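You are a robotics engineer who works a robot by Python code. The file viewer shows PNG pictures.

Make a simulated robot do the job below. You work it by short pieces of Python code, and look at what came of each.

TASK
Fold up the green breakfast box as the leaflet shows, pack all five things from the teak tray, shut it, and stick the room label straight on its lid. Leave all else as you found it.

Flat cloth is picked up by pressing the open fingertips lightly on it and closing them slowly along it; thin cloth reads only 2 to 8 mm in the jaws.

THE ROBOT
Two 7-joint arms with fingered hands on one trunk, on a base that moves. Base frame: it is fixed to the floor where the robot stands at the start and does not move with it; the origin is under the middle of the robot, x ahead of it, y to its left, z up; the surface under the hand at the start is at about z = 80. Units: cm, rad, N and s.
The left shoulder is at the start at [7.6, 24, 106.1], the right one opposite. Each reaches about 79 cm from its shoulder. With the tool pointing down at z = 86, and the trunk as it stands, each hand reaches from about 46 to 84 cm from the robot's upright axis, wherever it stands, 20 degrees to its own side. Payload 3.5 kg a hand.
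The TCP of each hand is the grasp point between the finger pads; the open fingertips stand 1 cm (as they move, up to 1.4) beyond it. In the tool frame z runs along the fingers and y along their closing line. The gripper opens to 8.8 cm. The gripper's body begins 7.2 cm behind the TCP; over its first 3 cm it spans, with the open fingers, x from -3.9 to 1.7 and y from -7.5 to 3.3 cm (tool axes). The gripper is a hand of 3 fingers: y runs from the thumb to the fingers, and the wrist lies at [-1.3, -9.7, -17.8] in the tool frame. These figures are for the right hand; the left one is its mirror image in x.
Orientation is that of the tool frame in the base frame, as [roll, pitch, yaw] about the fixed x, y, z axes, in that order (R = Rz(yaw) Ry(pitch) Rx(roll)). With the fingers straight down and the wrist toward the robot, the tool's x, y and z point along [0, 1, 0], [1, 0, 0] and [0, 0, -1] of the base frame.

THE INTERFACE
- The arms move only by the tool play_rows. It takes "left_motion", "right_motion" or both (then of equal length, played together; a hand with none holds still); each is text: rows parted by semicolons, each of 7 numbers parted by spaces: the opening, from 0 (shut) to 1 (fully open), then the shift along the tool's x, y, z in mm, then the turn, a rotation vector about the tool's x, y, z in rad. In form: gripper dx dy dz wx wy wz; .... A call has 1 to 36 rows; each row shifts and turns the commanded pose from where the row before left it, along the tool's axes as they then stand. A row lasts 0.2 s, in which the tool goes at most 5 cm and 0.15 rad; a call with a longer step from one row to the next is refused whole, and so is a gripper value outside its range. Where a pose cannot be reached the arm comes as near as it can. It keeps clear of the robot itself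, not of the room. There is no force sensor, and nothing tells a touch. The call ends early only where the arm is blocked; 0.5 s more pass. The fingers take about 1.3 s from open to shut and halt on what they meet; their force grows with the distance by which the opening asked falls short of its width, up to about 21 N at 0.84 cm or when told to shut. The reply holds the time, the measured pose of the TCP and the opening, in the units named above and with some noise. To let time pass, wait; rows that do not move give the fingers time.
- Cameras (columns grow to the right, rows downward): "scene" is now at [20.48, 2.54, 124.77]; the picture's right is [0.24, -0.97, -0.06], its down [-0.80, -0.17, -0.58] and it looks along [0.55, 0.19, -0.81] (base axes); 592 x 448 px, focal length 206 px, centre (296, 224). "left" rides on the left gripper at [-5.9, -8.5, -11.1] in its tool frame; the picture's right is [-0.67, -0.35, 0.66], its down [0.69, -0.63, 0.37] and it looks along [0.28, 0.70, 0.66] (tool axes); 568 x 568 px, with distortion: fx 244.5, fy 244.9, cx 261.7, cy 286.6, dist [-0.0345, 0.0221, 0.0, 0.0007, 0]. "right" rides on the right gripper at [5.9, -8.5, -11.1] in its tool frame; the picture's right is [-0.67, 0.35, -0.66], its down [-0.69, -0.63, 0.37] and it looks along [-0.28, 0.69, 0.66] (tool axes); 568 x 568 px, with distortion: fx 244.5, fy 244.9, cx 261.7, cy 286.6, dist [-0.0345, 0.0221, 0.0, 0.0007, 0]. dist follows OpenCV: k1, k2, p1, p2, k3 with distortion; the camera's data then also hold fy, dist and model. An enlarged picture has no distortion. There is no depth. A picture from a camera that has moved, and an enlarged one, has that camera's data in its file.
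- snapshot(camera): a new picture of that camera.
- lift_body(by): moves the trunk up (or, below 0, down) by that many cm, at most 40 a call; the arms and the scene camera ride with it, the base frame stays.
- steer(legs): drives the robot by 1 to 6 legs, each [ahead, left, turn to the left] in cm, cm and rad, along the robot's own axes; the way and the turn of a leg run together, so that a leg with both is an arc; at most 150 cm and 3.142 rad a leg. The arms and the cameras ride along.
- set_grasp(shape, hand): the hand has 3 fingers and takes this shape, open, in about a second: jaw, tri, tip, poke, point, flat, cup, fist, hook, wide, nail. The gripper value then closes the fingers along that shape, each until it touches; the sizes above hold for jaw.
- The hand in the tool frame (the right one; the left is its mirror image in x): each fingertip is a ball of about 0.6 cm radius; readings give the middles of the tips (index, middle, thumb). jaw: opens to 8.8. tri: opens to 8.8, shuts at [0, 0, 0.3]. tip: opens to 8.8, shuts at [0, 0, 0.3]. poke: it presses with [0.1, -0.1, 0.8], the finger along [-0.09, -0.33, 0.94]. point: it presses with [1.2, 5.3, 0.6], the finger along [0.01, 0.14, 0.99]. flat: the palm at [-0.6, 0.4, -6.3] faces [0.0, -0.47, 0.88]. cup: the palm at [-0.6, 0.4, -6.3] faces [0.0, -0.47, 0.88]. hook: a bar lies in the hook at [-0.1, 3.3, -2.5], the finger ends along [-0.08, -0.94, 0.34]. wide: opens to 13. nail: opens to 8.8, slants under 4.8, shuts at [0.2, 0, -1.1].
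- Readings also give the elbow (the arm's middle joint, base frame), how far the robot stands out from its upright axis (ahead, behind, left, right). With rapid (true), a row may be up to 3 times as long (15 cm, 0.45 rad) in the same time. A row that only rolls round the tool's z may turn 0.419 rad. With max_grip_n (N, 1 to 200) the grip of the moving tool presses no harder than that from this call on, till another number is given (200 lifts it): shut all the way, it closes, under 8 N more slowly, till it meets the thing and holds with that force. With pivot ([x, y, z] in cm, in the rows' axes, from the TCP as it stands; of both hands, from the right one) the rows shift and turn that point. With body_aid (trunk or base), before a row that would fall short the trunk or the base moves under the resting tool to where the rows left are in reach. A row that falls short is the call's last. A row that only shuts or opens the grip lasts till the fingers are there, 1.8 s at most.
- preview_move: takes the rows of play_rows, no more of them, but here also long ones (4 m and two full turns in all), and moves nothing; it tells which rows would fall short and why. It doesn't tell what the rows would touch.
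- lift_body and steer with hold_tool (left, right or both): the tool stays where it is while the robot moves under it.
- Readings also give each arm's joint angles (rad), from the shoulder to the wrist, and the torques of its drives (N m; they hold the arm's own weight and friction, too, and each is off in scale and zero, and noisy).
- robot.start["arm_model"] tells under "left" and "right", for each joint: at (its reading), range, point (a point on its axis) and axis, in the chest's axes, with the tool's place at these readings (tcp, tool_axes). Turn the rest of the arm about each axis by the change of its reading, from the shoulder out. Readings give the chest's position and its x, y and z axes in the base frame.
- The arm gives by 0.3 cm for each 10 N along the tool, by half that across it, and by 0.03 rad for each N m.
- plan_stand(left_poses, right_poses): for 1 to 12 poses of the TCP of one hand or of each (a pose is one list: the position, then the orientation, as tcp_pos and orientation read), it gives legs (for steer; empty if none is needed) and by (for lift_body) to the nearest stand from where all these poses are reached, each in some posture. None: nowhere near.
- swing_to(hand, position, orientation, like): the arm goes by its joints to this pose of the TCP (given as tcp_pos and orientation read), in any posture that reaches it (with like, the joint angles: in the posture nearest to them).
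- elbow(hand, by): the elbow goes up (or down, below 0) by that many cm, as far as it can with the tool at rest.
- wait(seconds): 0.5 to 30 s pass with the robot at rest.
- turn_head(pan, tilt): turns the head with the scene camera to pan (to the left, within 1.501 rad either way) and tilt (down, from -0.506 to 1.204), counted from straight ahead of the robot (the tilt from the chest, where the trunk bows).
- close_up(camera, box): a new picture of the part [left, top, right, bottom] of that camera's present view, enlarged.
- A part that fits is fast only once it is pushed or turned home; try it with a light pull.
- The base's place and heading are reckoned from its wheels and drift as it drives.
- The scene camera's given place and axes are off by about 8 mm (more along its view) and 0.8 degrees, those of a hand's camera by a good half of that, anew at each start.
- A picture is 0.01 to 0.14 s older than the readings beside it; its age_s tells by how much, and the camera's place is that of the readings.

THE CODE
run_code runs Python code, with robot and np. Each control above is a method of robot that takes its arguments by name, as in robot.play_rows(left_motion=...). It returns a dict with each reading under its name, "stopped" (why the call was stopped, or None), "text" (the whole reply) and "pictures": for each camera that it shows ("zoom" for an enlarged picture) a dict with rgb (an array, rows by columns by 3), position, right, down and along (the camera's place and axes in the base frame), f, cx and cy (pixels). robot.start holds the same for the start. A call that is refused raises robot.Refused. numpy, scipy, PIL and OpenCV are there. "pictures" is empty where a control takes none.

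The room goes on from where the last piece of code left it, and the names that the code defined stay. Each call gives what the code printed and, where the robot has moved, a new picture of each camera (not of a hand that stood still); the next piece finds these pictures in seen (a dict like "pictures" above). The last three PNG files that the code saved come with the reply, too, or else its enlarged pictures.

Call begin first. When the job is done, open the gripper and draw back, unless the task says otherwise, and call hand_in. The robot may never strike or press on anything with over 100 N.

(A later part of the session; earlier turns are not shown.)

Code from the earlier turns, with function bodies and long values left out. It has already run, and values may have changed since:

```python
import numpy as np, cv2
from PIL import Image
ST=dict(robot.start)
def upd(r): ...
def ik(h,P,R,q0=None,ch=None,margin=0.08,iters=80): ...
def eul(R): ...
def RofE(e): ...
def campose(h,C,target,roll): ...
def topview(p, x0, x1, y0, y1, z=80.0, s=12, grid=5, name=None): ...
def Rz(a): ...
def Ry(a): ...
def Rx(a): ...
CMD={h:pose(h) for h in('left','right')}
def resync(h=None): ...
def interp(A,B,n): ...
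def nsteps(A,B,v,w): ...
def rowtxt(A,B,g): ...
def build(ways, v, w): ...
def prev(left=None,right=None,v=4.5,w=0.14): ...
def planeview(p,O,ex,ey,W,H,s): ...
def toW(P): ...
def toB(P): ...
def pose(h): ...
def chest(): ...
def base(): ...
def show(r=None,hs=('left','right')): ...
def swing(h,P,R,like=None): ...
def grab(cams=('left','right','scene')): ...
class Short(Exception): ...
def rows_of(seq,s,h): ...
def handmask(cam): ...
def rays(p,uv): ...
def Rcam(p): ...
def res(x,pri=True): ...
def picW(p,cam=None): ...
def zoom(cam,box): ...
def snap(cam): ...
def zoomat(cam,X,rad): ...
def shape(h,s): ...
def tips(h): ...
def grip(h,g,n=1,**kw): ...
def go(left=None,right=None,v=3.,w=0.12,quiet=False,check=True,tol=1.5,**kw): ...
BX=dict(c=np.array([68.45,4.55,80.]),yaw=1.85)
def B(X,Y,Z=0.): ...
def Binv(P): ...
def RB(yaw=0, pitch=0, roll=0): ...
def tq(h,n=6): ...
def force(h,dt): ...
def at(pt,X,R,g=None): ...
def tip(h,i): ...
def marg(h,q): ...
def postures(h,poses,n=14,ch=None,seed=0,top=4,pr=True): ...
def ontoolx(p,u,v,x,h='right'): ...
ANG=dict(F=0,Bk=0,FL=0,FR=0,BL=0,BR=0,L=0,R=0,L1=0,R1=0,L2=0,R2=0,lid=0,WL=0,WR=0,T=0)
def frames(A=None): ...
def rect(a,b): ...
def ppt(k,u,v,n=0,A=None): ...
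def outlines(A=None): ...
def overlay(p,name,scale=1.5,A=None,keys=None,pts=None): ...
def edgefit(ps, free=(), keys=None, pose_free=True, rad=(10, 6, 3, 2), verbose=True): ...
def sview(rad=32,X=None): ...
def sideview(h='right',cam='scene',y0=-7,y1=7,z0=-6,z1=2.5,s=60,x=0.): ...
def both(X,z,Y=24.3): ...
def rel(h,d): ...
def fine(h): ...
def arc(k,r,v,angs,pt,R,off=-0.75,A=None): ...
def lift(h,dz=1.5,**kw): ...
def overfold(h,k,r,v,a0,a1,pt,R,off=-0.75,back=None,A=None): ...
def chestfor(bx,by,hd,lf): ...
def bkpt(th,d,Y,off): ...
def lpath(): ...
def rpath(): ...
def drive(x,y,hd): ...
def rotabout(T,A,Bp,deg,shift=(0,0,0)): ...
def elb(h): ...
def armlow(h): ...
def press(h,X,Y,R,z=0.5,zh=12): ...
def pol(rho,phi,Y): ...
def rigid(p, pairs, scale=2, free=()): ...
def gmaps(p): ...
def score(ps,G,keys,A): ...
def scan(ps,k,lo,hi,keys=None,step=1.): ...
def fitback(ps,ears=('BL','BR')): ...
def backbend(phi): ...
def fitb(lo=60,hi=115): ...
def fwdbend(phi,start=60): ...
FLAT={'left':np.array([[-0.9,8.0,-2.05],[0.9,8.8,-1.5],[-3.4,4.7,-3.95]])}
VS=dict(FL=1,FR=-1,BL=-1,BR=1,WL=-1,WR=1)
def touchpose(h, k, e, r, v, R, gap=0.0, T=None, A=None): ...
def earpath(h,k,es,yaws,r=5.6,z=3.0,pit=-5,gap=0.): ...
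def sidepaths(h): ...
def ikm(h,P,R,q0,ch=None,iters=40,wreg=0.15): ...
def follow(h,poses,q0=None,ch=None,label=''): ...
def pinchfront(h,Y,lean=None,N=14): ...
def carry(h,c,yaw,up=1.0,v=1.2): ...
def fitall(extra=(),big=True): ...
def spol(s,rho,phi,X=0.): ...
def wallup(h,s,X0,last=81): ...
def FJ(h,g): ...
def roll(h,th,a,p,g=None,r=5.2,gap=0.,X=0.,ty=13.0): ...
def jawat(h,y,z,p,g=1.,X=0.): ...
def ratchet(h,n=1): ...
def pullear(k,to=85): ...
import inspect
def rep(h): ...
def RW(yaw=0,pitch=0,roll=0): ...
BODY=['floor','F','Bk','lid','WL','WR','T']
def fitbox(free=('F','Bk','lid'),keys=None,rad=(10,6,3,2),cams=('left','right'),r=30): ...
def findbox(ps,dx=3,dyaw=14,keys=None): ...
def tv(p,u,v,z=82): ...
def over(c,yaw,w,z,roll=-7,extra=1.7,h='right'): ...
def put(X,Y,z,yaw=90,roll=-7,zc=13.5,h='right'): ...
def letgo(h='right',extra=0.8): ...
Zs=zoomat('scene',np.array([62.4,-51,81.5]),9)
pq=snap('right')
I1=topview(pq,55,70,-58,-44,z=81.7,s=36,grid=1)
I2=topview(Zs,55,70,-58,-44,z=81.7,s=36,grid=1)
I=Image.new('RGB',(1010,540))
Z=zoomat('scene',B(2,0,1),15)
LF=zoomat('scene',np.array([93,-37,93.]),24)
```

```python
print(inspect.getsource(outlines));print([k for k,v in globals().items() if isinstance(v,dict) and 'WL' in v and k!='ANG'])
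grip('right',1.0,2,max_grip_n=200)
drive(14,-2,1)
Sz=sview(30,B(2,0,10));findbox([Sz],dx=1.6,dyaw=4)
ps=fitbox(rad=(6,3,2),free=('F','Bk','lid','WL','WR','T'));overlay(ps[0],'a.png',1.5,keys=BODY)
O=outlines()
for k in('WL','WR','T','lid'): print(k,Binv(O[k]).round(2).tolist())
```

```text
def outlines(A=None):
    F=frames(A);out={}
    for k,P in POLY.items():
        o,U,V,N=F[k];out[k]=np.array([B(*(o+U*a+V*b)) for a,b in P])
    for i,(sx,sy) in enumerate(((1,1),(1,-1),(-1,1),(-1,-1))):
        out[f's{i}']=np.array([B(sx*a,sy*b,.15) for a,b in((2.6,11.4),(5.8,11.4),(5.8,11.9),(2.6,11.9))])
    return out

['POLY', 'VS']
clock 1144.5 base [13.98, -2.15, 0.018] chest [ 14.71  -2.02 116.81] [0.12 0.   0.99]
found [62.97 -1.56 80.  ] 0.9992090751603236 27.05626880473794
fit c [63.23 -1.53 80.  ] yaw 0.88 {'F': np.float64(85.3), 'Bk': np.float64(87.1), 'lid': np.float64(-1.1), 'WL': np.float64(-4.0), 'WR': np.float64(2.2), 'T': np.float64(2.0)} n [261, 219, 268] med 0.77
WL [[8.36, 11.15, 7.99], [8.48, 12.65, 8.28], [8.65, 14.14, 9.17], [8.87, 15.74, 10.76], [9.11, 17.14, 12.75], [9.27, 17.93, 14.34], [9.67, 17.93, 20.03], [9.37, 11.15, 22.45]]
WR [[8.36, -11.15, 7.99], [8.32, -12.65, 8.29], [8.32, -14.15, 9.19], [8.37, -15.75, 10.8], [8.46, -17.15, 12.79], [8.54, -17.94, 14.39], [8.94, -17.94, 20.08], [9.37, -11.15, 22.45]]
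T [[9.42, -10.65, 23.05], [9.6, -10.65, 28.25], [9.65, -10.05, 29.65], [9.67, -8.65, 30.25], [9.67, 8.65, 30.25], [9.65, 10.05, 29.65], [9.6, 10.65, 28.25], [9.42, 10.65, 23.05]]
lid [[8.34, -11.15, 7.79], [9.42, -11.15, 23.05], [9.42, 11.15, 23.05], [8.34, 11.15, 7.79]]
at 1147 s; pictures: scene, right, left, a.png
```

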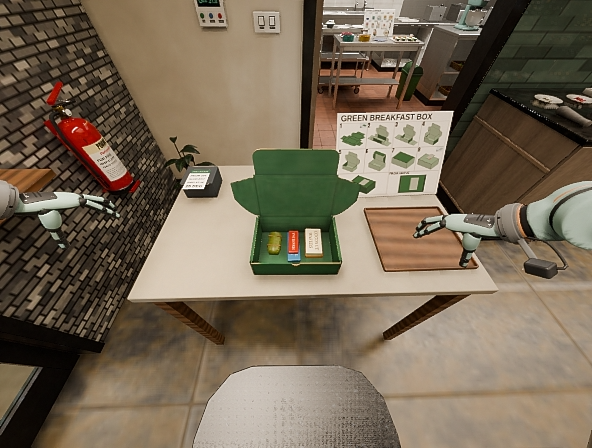

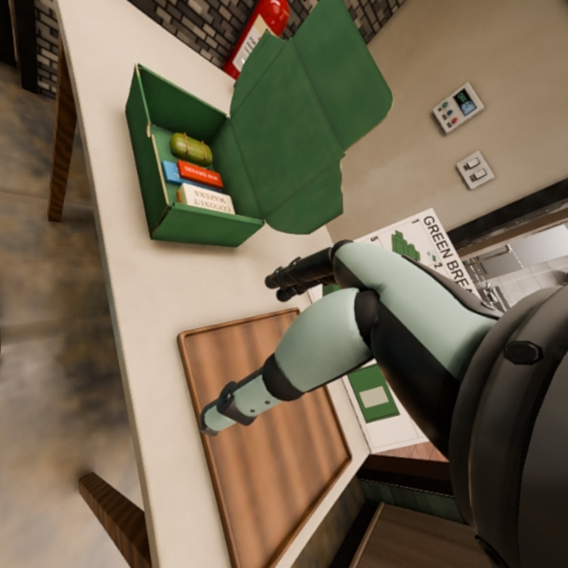

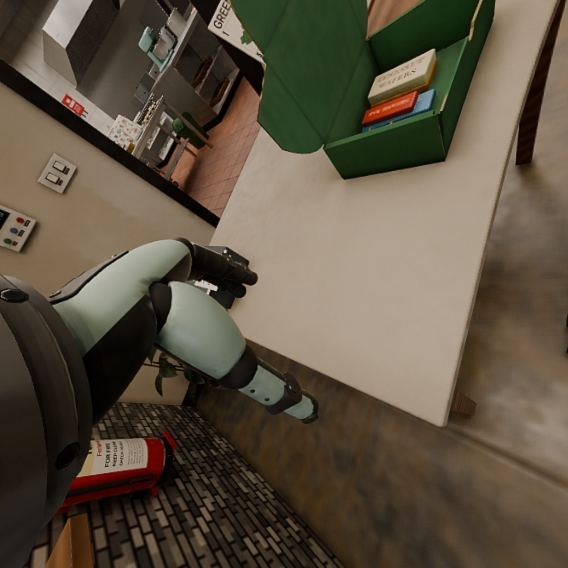

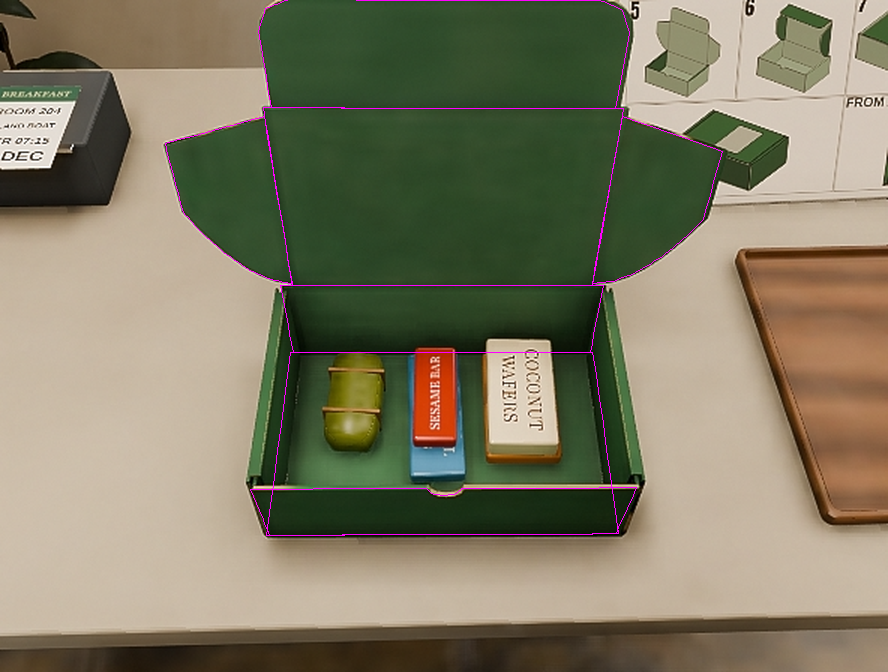

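```python
print(VS)
JT={'right':np.array([[0.5,4.9,0.25],[-0.9,5.05,0.3]]),'left':np.array([[-0.5,4.9,0.25],[0.9,5.05,0.3]])}
def pinchtop(h,Y,N=14):
    R=RB(0,4);Pg=ppt('T',4.4,0)+Rz(BX['yaw'])@np.array([0,Y,0])
    go(**{h:[(np.r_[CMD[h][0][:2],115],CMD[h][1]),(Pg+[0,0,7.5],R,0.45)]},quiet=True);fine(h)
    go(**{h:[(Pg,R)]},v=1.5,quiet=True);grip(h,0,2,max_grip_n=N);print('pinch',Binv(tips(h)).round(2).tolist())
def wingp(h,e,gap=0.,r=5.0,s=10.2,up=0.):
    k='WR' if h=='right' else 'WL';sg=1 if h=='right' else -1
    R=RB(75*sg,0,-sg*np.interp(e,[0,90],[0,8]));P,R,_=touchpose(h,k,e,r,VS[k]*s,R,gap,T=JT[h]);return (P+[0,0,up],R,1.0)
print([Binv(wingp('right',e)[0]+wingp('right',e)[1]@JT['right'].mean(0)).round(1) for e in(0,45,90,120)])
pinchtop('left',4)
go(right=[(B(-2,-28,26),RB(60)),wingp('right',0,1.2,up=7)],quiet=True);fine('right')
go(right=[wingp('right',0,1.0)],v=1.5)
Sz=sview(30,B(4,0,16));overlay(Sz,'a.png',1.5,keys=BODY)
```

```text
{'FL': 1, 'FR': -1, 'BL': -1, 'BR': 1, 'WL': -1, 'WR': 1}
[array([ 10.5, -16.2,  17.9]), array([  6.5, -15.6,  18.1]), array([  4.1, -12. ,  18.3]), array([ 4.2, -9.5, 18.3])]
Traceback (most recent call last):
  File "code138", line 11, in <module>
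    pinchtop('left',4)
    ~~~~~~~~^^^^^^^^^^
  File "code138", line 5, in pinchtop
    go(**{h:[(np.r_[CMD[h][0][:2],115],CMD[h][1]),(Pg+[0,0,7.5],R,0.45)]},quiet=True);fine(h)
    ~~^^^^^^^^^^^^^^^^^^^^^^^^^^^^^^^^^^^^^^^^^^^^^^^^^^^^^^^^^^^^^^^^^^^^^^^^^^^^^^^
  File "code24", line 11, in go
    if not t.startswith('every row is in reach'): raise Short('PREVIEW: '+t)
                                                  ^^^^^^^^^^^^^^^^^^^^^^^^^^
Short: PREVIEW: left hand would fall short: row 16, 17, 18, 19, 20 (row 16: joint 2 at its end (1 is at the shoulder); short by 2.9 cm and 0.035 rad; another posture of the arm reaches the last pose; with body_aid the robot looks for a place from which the rows are in reach)
left fingertips at the last pose, as now bent (base frame): [[60.2, 37.7, 115.2], [60.1, 36.3, 115.1], [70.1, 37.4, 114.6]]
at 1149 s; pictures: scene
```

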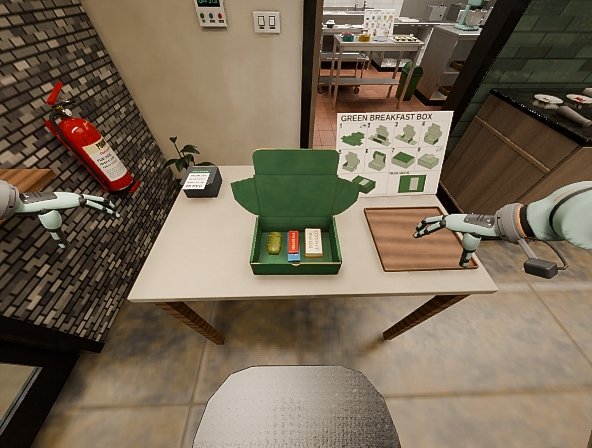

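```python
print(ST['left_joint angles'],ST['right_joint angles'])
Pg=ppt('T',4.4,0)+[0,4,0]
for lf in(9,16,22):
    ch=chestfor(14,-2,1,lf);print('lift',lf)
    Q=follow('left',[CMD['left'],(np.r_[CMD['left'][0][:2],113],CMD['left'][1]),(Pg+[0,0,5.5],RB(0,4)),(Pg,RB(0,4))],ch=ch);print(Q[-2],Q[-1])
    Q=follow('right',[CMD['right'],(B(-2,-28,26),RB(60)),wingp('right',0,1.2,up=6)]+[wingp('right',e) for e in(0,45,90,120)],ch=ch);print(Q[-1])
```

```text
[-0.258, 1.669, 0.391, 1.855, 2.236, -1.127, -0.113] [1.148, 1.965, -1.211, 2.325, 1.958, -0.668, 0.08]
lift 9
 left err 12.43 margins [0.02 0.02 1.03 0.58 0.44 1.31 1.33] min|q6| 0.84 lowest arm z 118
[-1.13  2.55  1.52  1.89  1.45 -0.94  1.6 ] [-1.13  2.55  1.4   1.93  1.33 -0.84  1.67]
 right err 0.00 margins [1.64 0.61 1.38 0.19 0.48 1.21 2.63] min|q6| 0.67 lowest arm z 109
[ 1.03  0.94 -0.66  1.76  1.89 -1.45 -0.07]
lift 16
 left err 0.00 margins [1.19 0.94 1.58 0.53 0.63 1.01 1.34] min|q6| 1.17 lowest arm z 119
[ 1.43  0.55 -0.93  1.48  1.36 -1.85  1.66] [ 1.34  0.54 -0.99  1.49  1.24 -1.75  1.66]
 right err 0.00 margins [1.75 0.8  1.27 0.29 0.59 1.32 2.42] min|q6| 0.55 lowest arm z 113
[ 0.91  0.84 -0.73  1.62  1.78 -1.32 -0.25]
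lift 22
 left err 0.00 margins [1.24 0.81 1.66 0.57 0.79 1.08 1.46] min|q6| 1.17 lowest arm z 120
[ 1.2   0.42 -0.83  1.41  1.12 -1.78  1.54] [ 1.13  0.41 -0.9   1.38  1.   -1.65  1.52]
 right err 0.00 margins [1.84 0.98 1.25 0.42 0.67 1.38 2.21] min|q6| 0.47 lowest arm z 115
[ 0.8   0.72 -0.75  1.46  1.69 -1.23 -0.42]
at 1149 s; pictures: none, as the robot has not moved
```

```python
r=upd(robot.lift_body(by=9));resync()
r=upd(robot.elbow(hand='left',by=-8));resync();show()
def pinchtop(h,Y,N=14):
    R=RB(0,4);Pg=ppt('T',4.4,0)+Rz(BX['yaw'])@np.array([0,Y,0])
    go(**{h:[(Pg+[-14,np.sign(Y)*10,6],RB(-np.sign(Y)*15)),(Pg+[0,0,6],R,0.45)]},quiet=True);fine(h)
    go(**{h:[(Pg,R)]},v=1.5,quiet=True);grip(h,0,2,max_grip_n=N);print('pinch',Binv(tips(h)).round(2).tolist())
ps=fitbox(rad=(6,3,2),free=('F','Bk','lid','WL','WR','T'))
pinchtop('left',4)
go(right=[(B(-2,-28,26),RB(60)),wingp('right',0,1.2,up=7)],quiet=True);fine('right')
go(right=[wingp('right',0,1.0)],v=1.5)
Sz=sview(30,B(4,0,16));overlay(Sz,'a.png',1.5,keys=BODY)
```

```text
left [ 54.89  42.2  110.93] z [ 0.  0. -1.] y [ 0.84 -0.54  0.  ] w 8.1 q [ 0.14  1.34  0.2   1.8   2.08 -1.53  0.1 ] elb [ 20.32  51.62 119.88]
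right [ 52.34 -32.12 108.79] z [-0.  0. -1.] y [0.75 0.66 0.  ] w 8.8 q [ 0.71  1.83 -0.8   2.23  1.95 -0.76  0.13] elb [ 22.48 -55.02 133.86]
clock 1153.8 base [13.98, -2.15, 0.018] chest [ 12.3   -2.   125.95] [0.04 0.   1.  ]
fit c [63.1  -1.65 80.  ] yaw 0.90 {'F': np.float64(85.7), 'Bk': np.float64(86.3), 'lid': np.float64(0.0), 'WL': np.float64(-4.8), 'WR': np.float64(1.5), 'T': np.float64(1.2)} n [323, 296, 304] med 0.54
pinch [[9.76, 2.98, 26.99], [9.92, 4.82, 27.04], [8.77, 3.62, 27.13]]
right at [ 73.45 -22.49  98.25] err [-0.03 -0.1   0.17] rot [ 0.1 -0.2 -0.3] w 8.8 q [ 1.09  0.75 -0.87  0.94  2.19 -1.42 -0.7 ]
at 1172 s; pictures: scene, right, left, a.png
```

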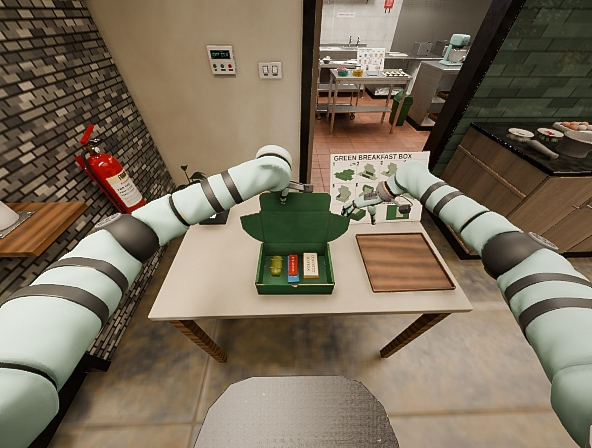

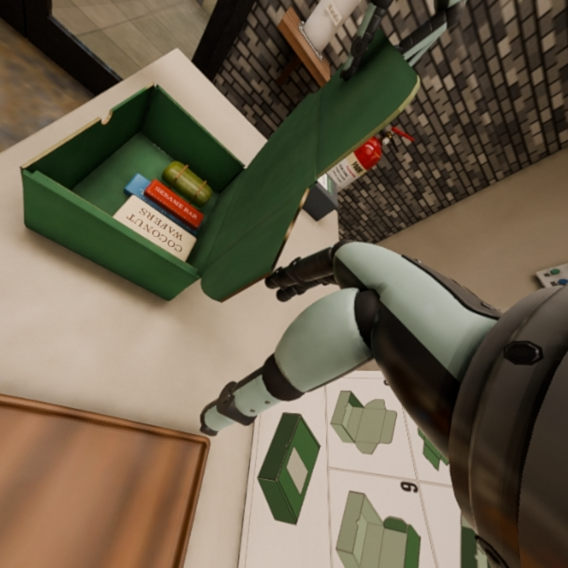

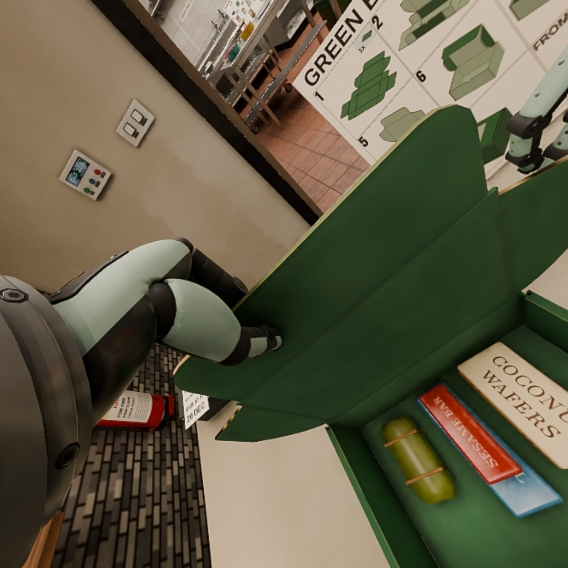

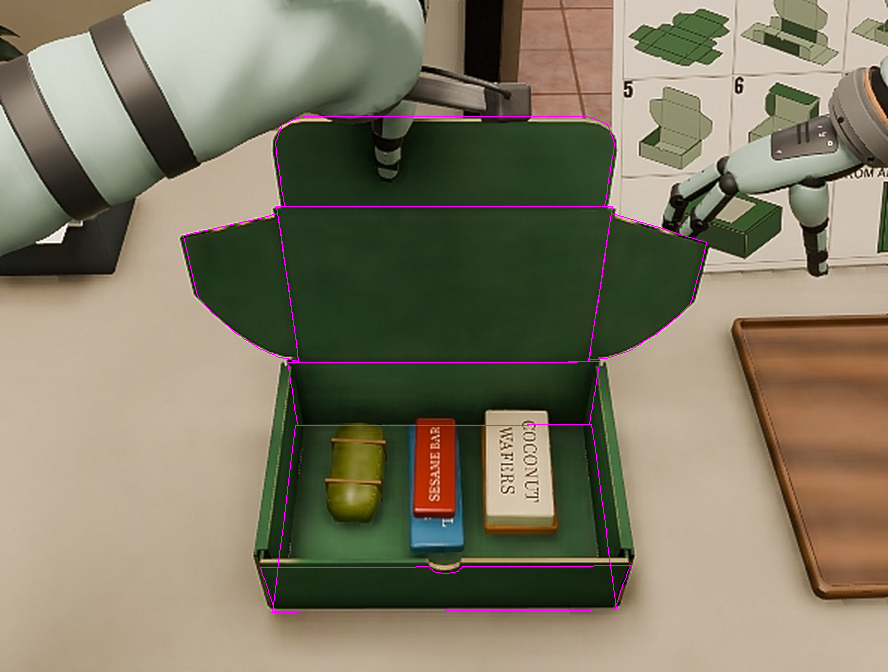

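```python
go(right=[wingp('right',e) for e in(0,15,30,45,60,75,88,100)],v=1.0)
ps=[sview(26,B(4,0,16)),snap('left'),snap('right')]
scan(ps,'WR',60,140)
overlay(ps[0],'a.png',1.5,keys=BODY);overlay(ps[1],'b.png',1.5,keys=BODY)
```

```text
right at [ 65.64 -17.35  98.66] err [-0.24  0.03  0.13] rot [ 0.  -0.1  0.4] w 8.61 q [ 0.96  0.96 -0.94  1.63  1.84 -1.1  -0.36]
WR 82.0 score 1.9 / med 1.5;
at 1175 s; pictures: scene, right, a.png, b.png
```

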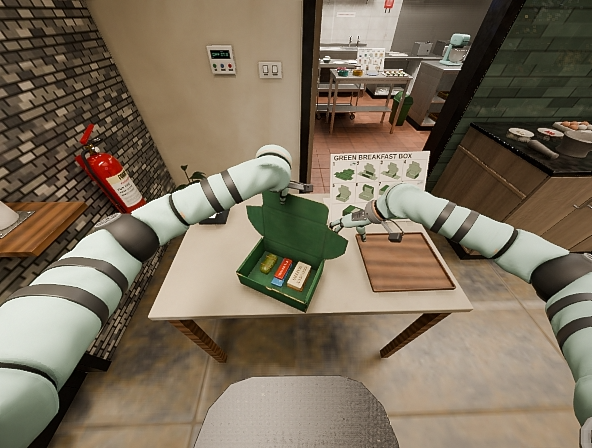

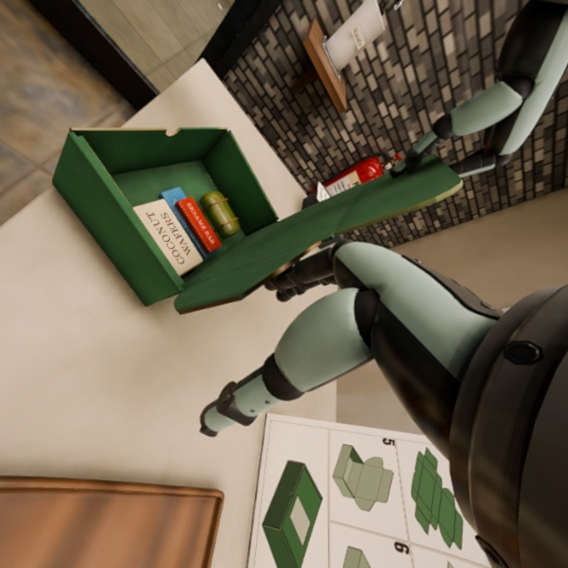

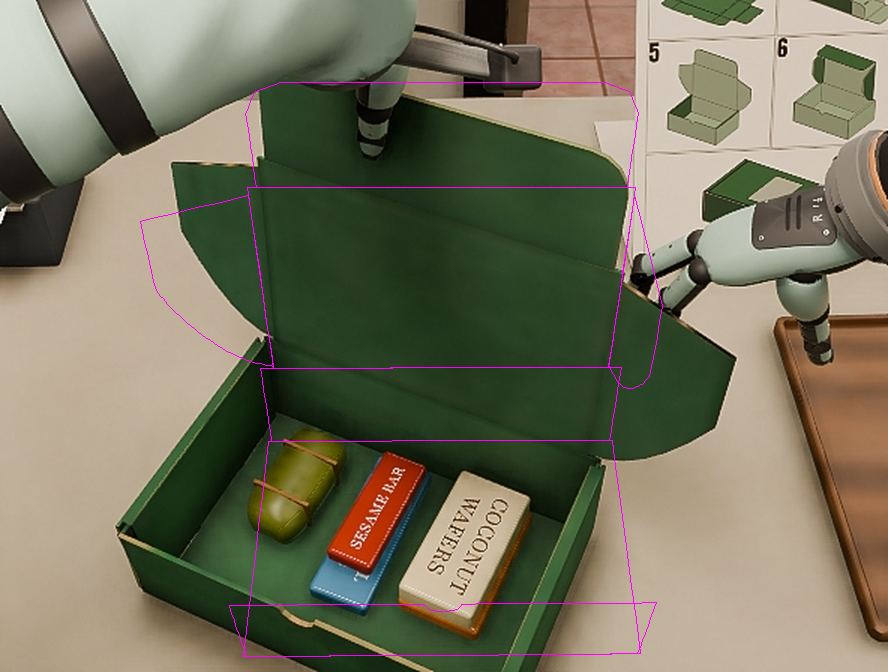

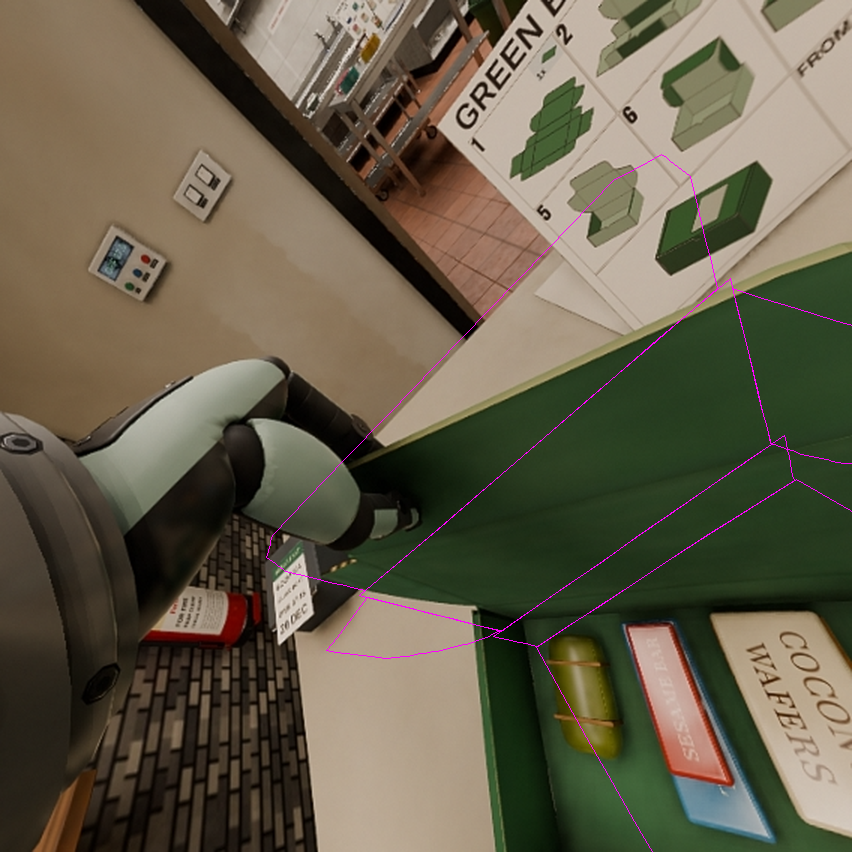

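```python
Ppiv=pose('left')[0].copy()
P,R=CMD['right'];go(right=[(P+[2.5,-1.5,0],R),(P+[3,-4,9],R)],v=1.5,quiet=True)
ANG['WR']=2;c0=BX['c'].copy();M=Rz(-24);BX['c']=np.r_[(Ppiv+M@(c0-Ppiv))[:2],80];BX['yaw']=-23
Sz=sview(32,B(2,0,10));findbox([Sz],dx=2.3,dyaw=7)
ps=fitbox(rad=(6,3,2),free=('F','Bk','lid','WL','WR','T'));overlay(ps[0],'a.png',1.5,keys=BODY)
print(B(-7.95,-12.2,0),Binv(Ppiv))
```

```text
found [59.48  1.01 80.  ] -14.8 11.324023578850113
fit c [59.5   0.88 80.  ] yaw -13.72 {'F': np.float64(85.7), 'Bk': np.float64(89.0), 'lid': np.float64(-3.2), 'WL': np.float64(-6.7), 'WR': np.float64(5.6), 'T': np.float64(-1.2)} n [76, 49, 109] med 0.70
[48.89 -9.09 80.  ] [12.29  4.4  27.42]
at 1178 s; pictures: scene, right, a.png
```

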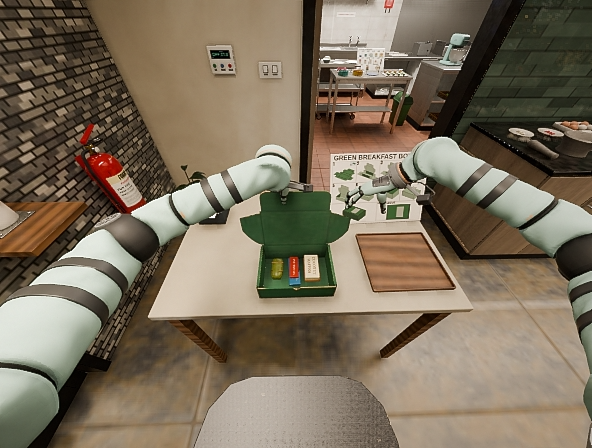

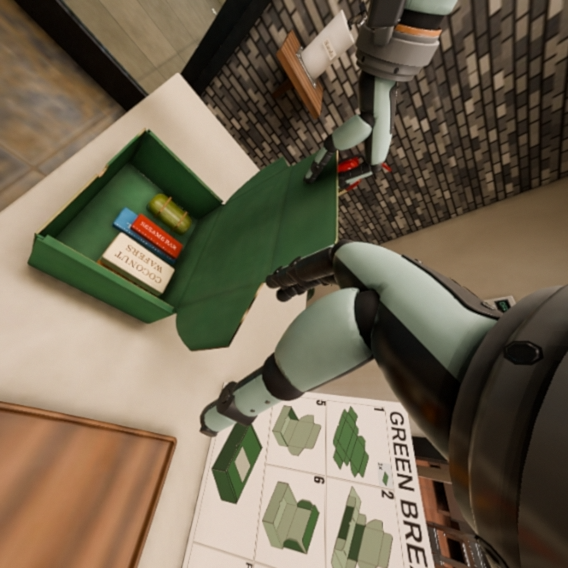

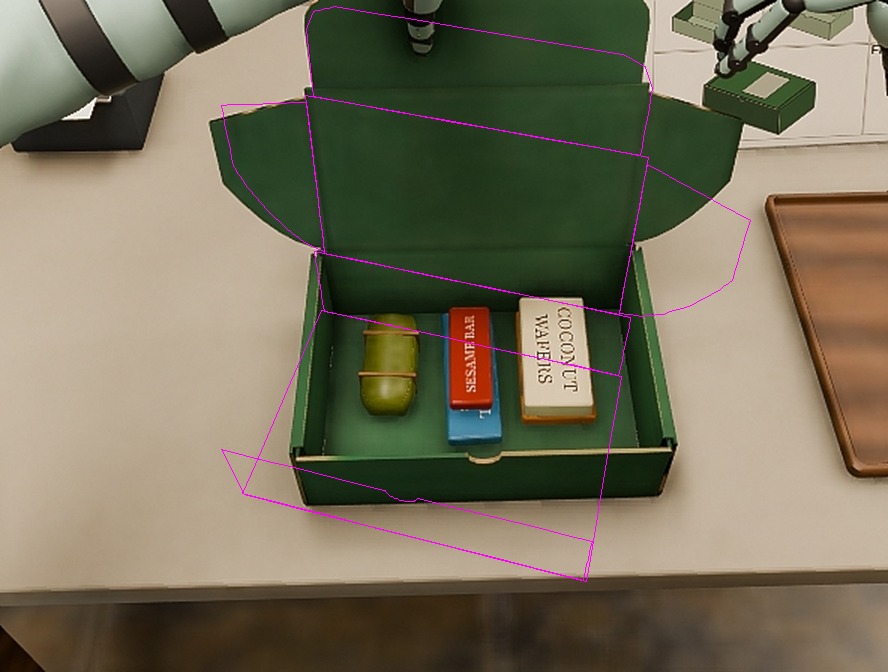

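```python
grip('left',0.45,3,max_grip_n=200);lift('left',7)
go(left=[(np.array([58,20,113]),RW(-30),1.0)],quiet=True)
ANG.update(F=85.7,Bk=86.3,lid=0,WL=-4.8,WR=1.5,T=1.2);BX['c']=np.array([62.5,-2,80.]);BX['yaw']=2
Sz=sview(32,B(2,0,10));findbox([Sz],dx=2.3,dyaw=4)
ps=fitbox(rad=(6,3,2),free=('F','Bk','lid','WL','WR','T'));overlay(ps[0],'a.png',1.5,keys=BODY)
print(FLAT)
```

```text
found [62.5 -2.  80. ] 2.0 27.96562899159569
fit c [62.42 -1.94 80.  ] yaw 1.82 {'F': np.float64(85.8), 'Bk': np.float64(86.3), 'lid': np.float64(-0.5), 'WL': np.float64(-4.9), 'WR': np.float64(2.3), 'T': np.float64(-0.2)} n [301, 324, 191] med 0.51
{'left': array([[-0.9 ,  8.  , -2.05],
       [ 0.9 ,  8.8 , -1.5 ],
       [-3.4 ,  4.7 , -3.95]]), 'right': array([[ 0.9 ,  8.  , -2.05],
       [-0.9 ,  8.8 , -1.5 ],
       [ 3.4 ,  4.7 , -3.95]])}
at 1184 s; pictures: scene, left, a.png
```

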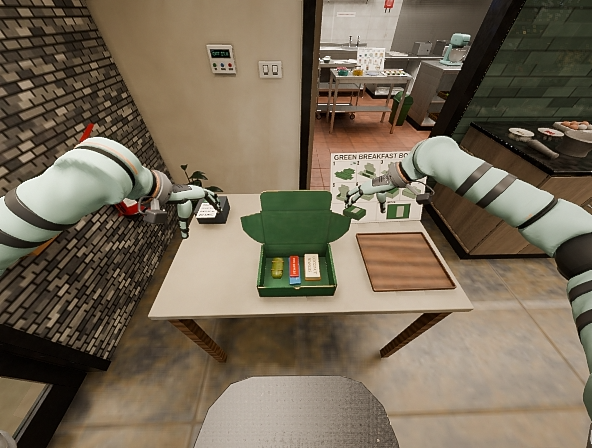

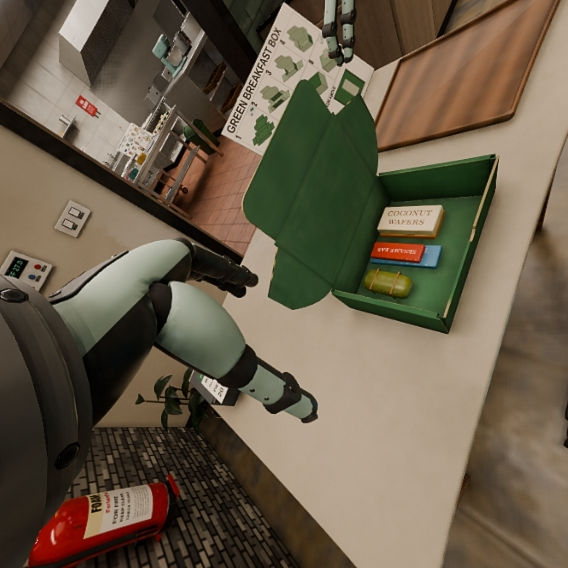

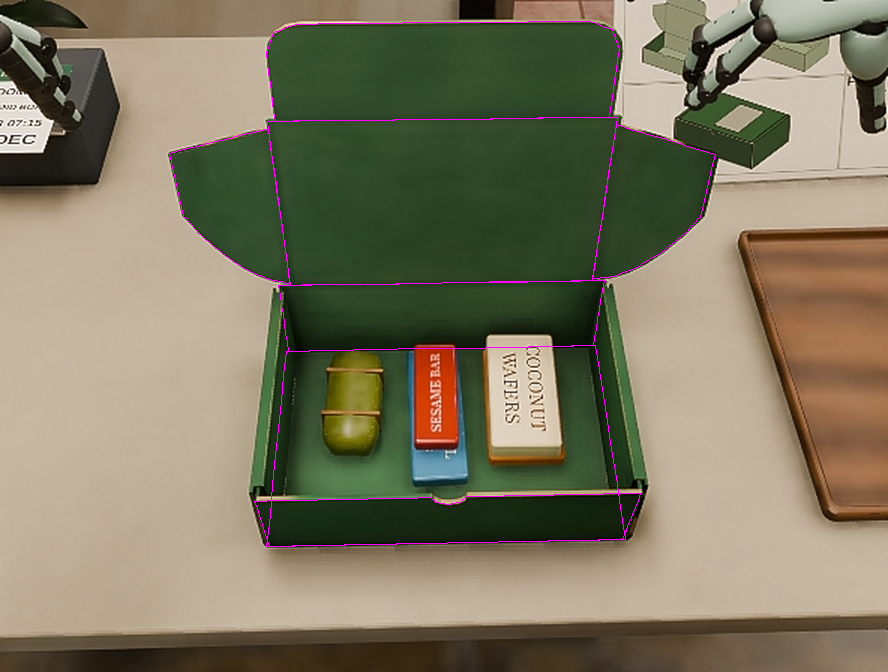

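```python
def wingf(h,e,gap=0.,r=4.6,s=5.2,d=(0,0,0),yaw=92,pit=15):
    k='WR' if h=='right' else 'WL';sg=1 if h=='right' else -1
    R=RB(yaw*sg,pit);P,R,_=touchpose(h,k,e,r,VS[k]*s,R,gap);return (P+Rz(BX['yaw'])@np.array([d[0],-sg*d[1],d[2]]),R)
for e in(0,45,90,125):
    P,R=wingf('right',e);print(e,Binv(P).round(1),Binv(P+FLAT['right']@R.T).round(1).tolist())
Q=follow('left',[CMD['left'],(B(-5.3,1.5,13),RB(-88,2)),(B(-5.3,1.5,1),RB(-88,2))]);print(Q[-1])
Q=follow('right',[CMD['right'],wingf('right',0,1.5,d=(0,6,6))]+[wingf('right',e) for e in(0,45,90,125)]);print(Q[-1])
```

```text
0 [ 10.7 -23.4   9. ] [[9.6, -16.2, 13.0], [11.4, -15.3, 12.7], [7.2, -20.0, 14.0]]
45 [  6.6 -22.8   9.3] [[5.4, -15.6, 13.3], [7.2, -14.6, 13.0], [3.1, -19.4, 14.3]]
90 [  4.5 -20.    9.4] [[3.4, -12.9, 13.5], [5.1, -11.9, 13.2], [1.0, -16.6, 14.5]]
125 [  4.4 -17.5   9.4] [[3.2, -10.4, 13.5], [5.0, -9.4, 13.2], [0.9, -14.1, 14.5]]
 left err 0.00 margins [1.8  0.73 1.76 0.38 1.12 1.26 2.06] min|q6| 1.20 lowest arm z 98
[ 0.65  0.33 -0.8   1.28  1.52 -1.2  -0.59]
 right err 3.89 margins [1.81 0.84 1.74 0.16 0.52 0.98 1.57] min|q6| 1.35 lowest arm z 104
[ 0.81  0.44 -0.26  0.79  2.06 -1.83 -1.03]
at 1184 s; pictures: none, as the robot has not moved
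```

```python
for lf in(12,8,4):
    ch=chestfor(14,-2.1,1,lf);print('lift',lf);dz=np.array([0,0,lf-18])
    Q=follow('left',[(CMD['left'][0]+dz,CMD['left'][1]),(B(-5.3,1.5,13),RB(-88,2)),(B(-5.3,1.5,1),RB(-88,2))],ch=ch);print(Q[-1])
    Q=follow('right',[(CMD['right'][0]+dz,CMD['right'][1]),wingf('right',0,1.5,d=(0,4,6),yaw=88)]+[wingf('right',e,yaw=88) for e in(0,45,90,125)],ch=ch);print(Q[-1])
```

```text
lift 12
 left err 0.00 margins [1.86 0.84 1.79 0.33 1.1  1.26 2.04] min|q6| 1.33 lowest arm z 97
[ 0.71  0.43 -0.78  1.54  1.54 -1.33 -0.34]
 right err 0.54 margins [1.68 0.92 1.75 0.17 0.56 0.82 1.89] min|q6| 1.33 lowest arm z 100
[ 0.74  0.52 -0.18  1.21  2.08 -1.87 -0.68]
lift 8
 left err 0.00 margins [1.92 0.89 1.81 0.27 1.07 1.26 2.01] min|q6| 1.41 lowest arm z 95
[ 0.77  0.49 -0.75  1.7   1.56 -1.41 -0.19]
 right err 0.01 margins [1.77 1.   1.77 0.56 0.48 0.74 2.18] min|q6| 1.31 lowest arm z 97
[ 0.76  0.6  -0.17  1.37  2.15 -1.9  -0.54]
lift 4
 left err 0.00 margins [1.86 0.96 1.84 0.22 0.98 1.22 1.97] min|q6| 1.49 lowest arm z 92
[ 0.86  0.56 -0.73  1.85  1.62 -1.49 -0.01]
 right err 0.01 margins [1.77 1.1  1.79 0.79 0.36 0.73 2.38] min|q6| 1.31 lowest arm z 94
[ 0.82  0.7  -0.18  1.51  2.24 -1.9  -0.39]
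at 1184 s; pictures: none, as the robot has not moved
```

```python
go(right=[(np.array([64,-36,110]),RW(75))],left=[(np.array([55,24,112]),RW(-45))],quiet=True)
r=upd(robot.lift_body(by=-10));resync();show()
shape('right','flat')
press('left',-5.2,1.5,RB(-88,2),z=0.25,zh=14);print(Binv(tips('left')))
go(right=[wingf('right',0,1.5,d=(0,5,4),yaw=88)],quiet=True);fine('right')
go(right=[wingf('right',0,1.0,yaw=88)],v=1.5)
ps=fitbox(rad=(6,3,2),free=('F','Bk','lid','WL','WR','T'));overlay(ps[0],'a.png',1.5,keys=BODY)
```

```text
left [ 54.57  23.77 101.83] z [-0. -0. -1.] y [ 0.71 -0.7  -0.  ] w 8.18 q [ 0.69  1.61 -0.41  2.25  1.96 -1.13  0.39] elb [ 27.33  51.1  117.99]
right [ 63.7  -35.91 100.22] z [ 0.01 -0.   -1.  ] y [0.26 0.97 0.  ] w 8.78 q [ 0.85  1.36 -0.51  1.55  2.48 -1.63 -0.49] elb [ 34.55 -52.39 113.72]
clock 1187.7 base [13.99, -2.16, 0.018] chest [ 15.1   -1.93 115.76] [0.13 0.   0.99]
right flat [[0.95, 7.92, -1.81], [-0.9, 8.62, -1.32], [4.13, 4.13, -3.69]] 0.0
left at [57.11 -0.79 80.99] err [-0.06 -0.19  0.74] rot [-0.3 -0.2  0.1] w 8.17 q [ 0.87  0.59 -0.93  1.7   1.59 -1.22 -0.19]
[[-5.55 -3.5   0.95]
 [-4.12 -3.58  0.94]
 [-5.39  6.44  0.73]]
right at [ 74.39 -24.72  89.31] err [0.   0.25 0.43] rot [0.2 0.1 0.1] w 0.0 q [ 1.11  0.69 -0.5   0.69  2.42 -1.86 -0.94]
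fit c [62.57 -2.1  80.  ] yaw 1.78 {'F': np.float64(85.3), 'Bk': np.float64(88.8), 'lid': np.float64(-3.6), 'WL': np.float64(-5.5), 'WR': np.float64(0.3), 'T': np.float64(-0.3)} n [223, 133, 250] med 0.71
at 1200 s; pictures: scene, right, left, a.png
```

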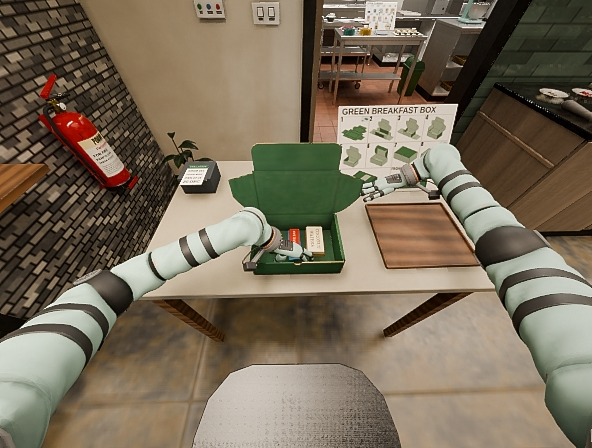

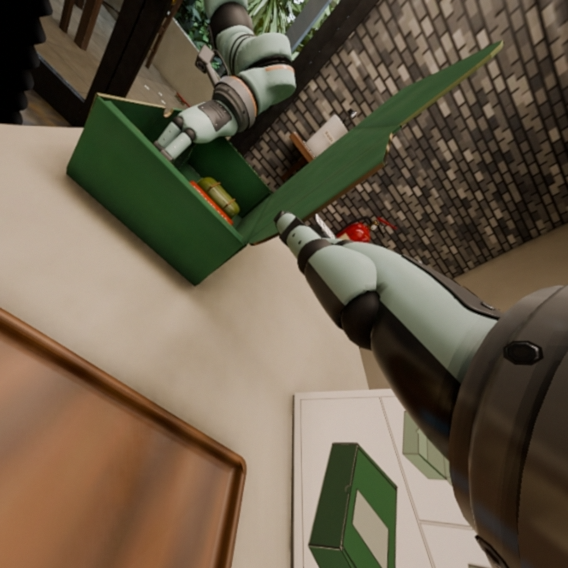

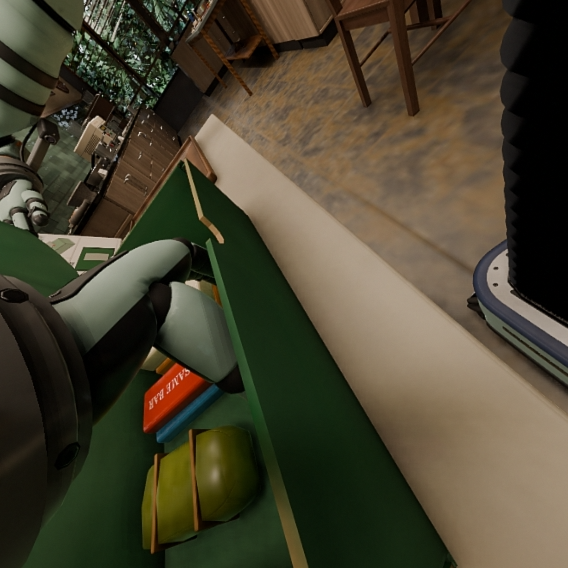

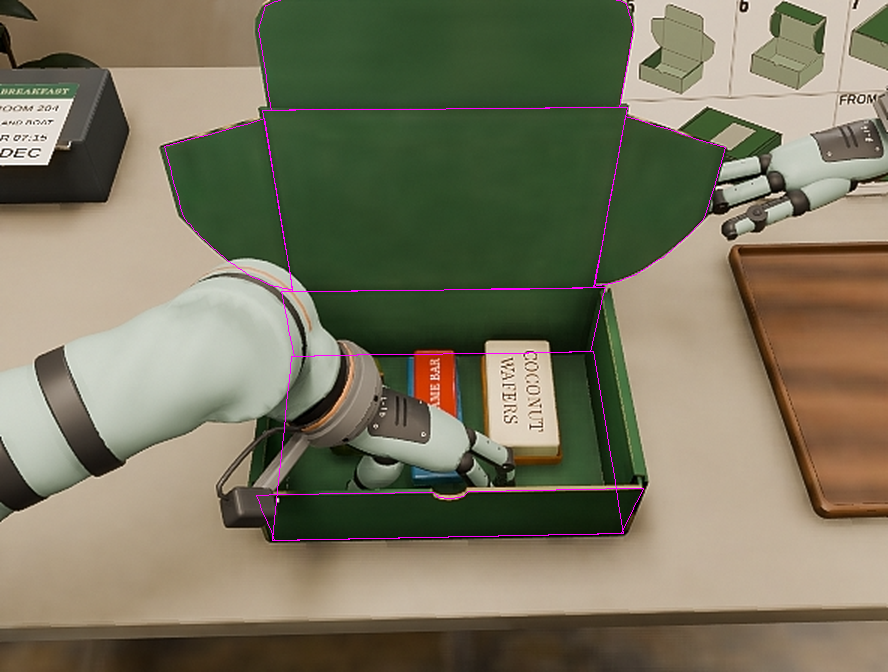

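```python
ANG.update(Bk=87,lid=-1)
go(right=[wingf('right',e,yaw=88) for e in(0,15,30,45)],v=0.8)
A0=dict(ANG);BX0=(BX['c'].copy(),BX['yaw'])
def look(k,lo,hi,cams=('left','right'),fitpose=True):
    ps=[sview(30,B(2,0,12))]+[snap(c) for c in cams]
    if fitpose: edgefit(ps[:1],keys=['floor','F'],rad=(6,3,2),verbose=True)
    scan(ps,'lid',-25,45,['lid','T',{'WR':'WL','WL':'WR'}[k]]);scan(ps,k,lo,hi)
    overlay(ps[0],'a.png',1.5,keys=BODY);return ps
ps=look('WR',0,80,fitpose=False);overlay(ps[2],'b.png',1.5,keys=BODY)
```

```text
right at [ 69.45 -24.58  89.59] err [0.2  0.16 0.33] rot [ 0.4  0.4 -0.1] w 8.06 q [ 0.89  0.83 -0.46  1.16  2.41 -1.74 -0.79]
lid 16.0 score 16.4 / med 11.7; WR 25.0 score 7.1 / med 3.8;
at 1205 s; pictures: scene, right, a.png, b.png
```

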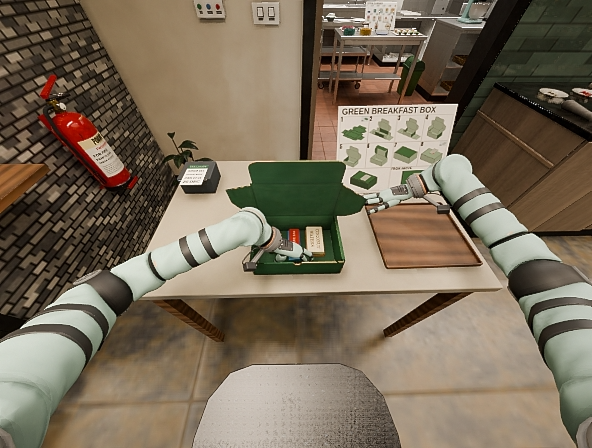

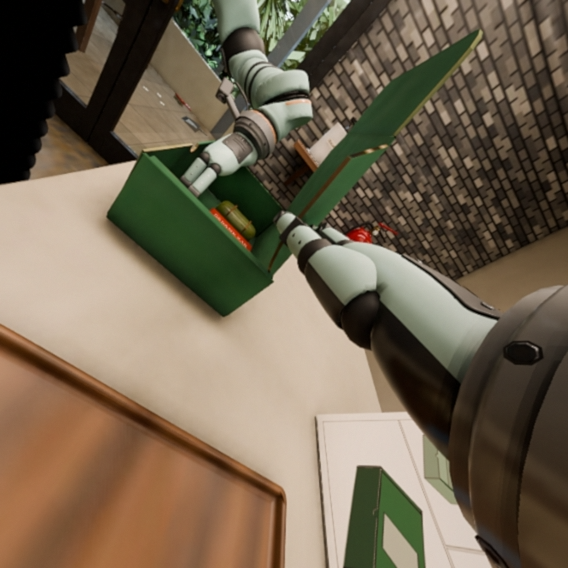

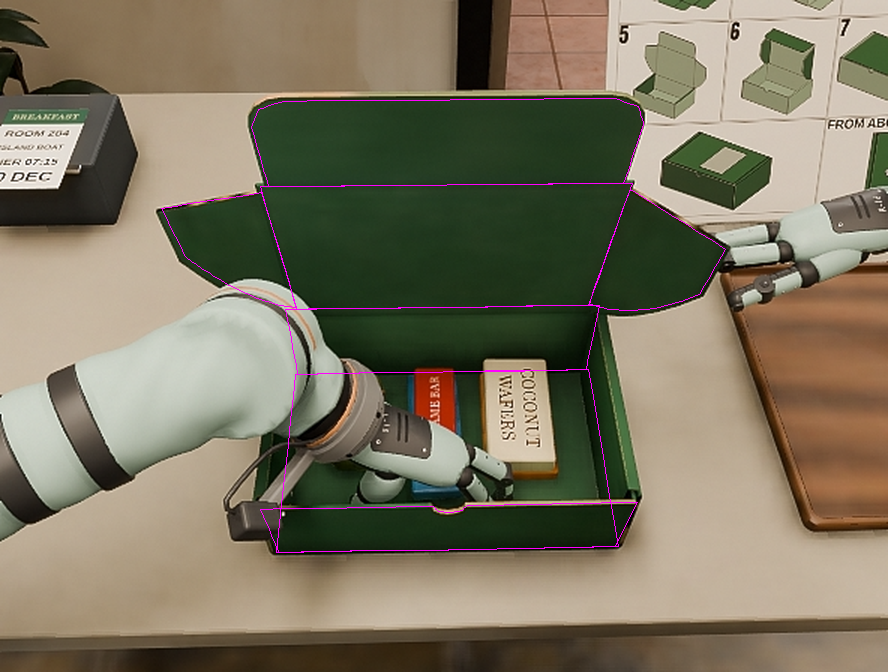

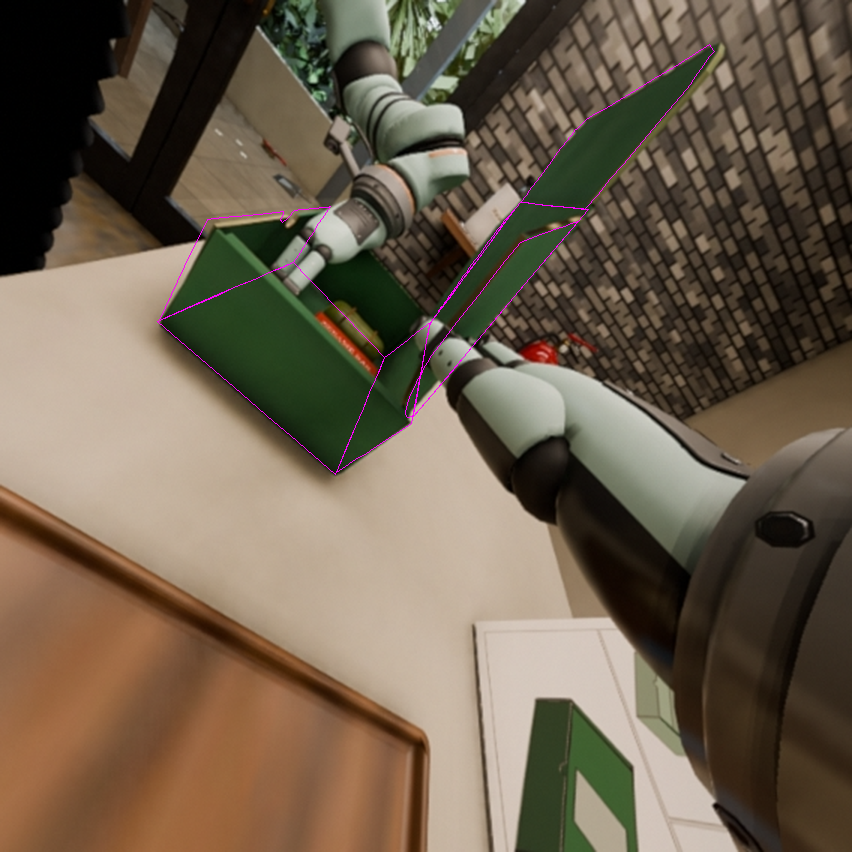

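```python
def wl(h,e,lid,**kw):
    a=ANG['lid'];ANG['lid']=lid;T=wingf(h,e,**kw);ANG['lid']=a;return T
print(Binv(tips('right')))
W=[wl('right',e,l,yaw=88,s=s) for e,l,s in((40,18,5.4),(55,18,5.6),(70,15,5.8))]
for P,R in W: print(Binv(P+FLAT['right']@R.T).round(1).tolist())
go(right=W,v=0.7)
ps=look('WR',30,100,fitpose=False);overlay(ps[2],'b.png',1.5,keys=BODY)
```

```text
[[  5.63 -15.38  14.12]
 [  7.4  -14.56  13.48]
 [  2.93 -18.91  14.71]]
[[4.0, -15.8, 12.6], [5.8, -15.0, 12.3], [1.4, -19.4, 13.6]]
[[2.8, -14.9, 12.5], [4.7, -14.1, 12.2], [0.2, -18.5, 13.5]]
[[2.3, -14.0, 12.8], [4.1, -13.1, 12.5], [-0.3, -17.5, 13.8]]
right at [ 66.07 -23.08  88.89] err [-0.09  0.1   0.15] rot [ 0.5 -0.1 -0.3] w 8.06 q [ 0.78  0.86 -0.44  1.37  2.35 -1.64 -0.75]
lid 42.0 score 16.2 / med 9.9; WR 93.0 score 3.8 / med 3.4;
at 1210 s; pictures: scene, right, a.png, b.png
```

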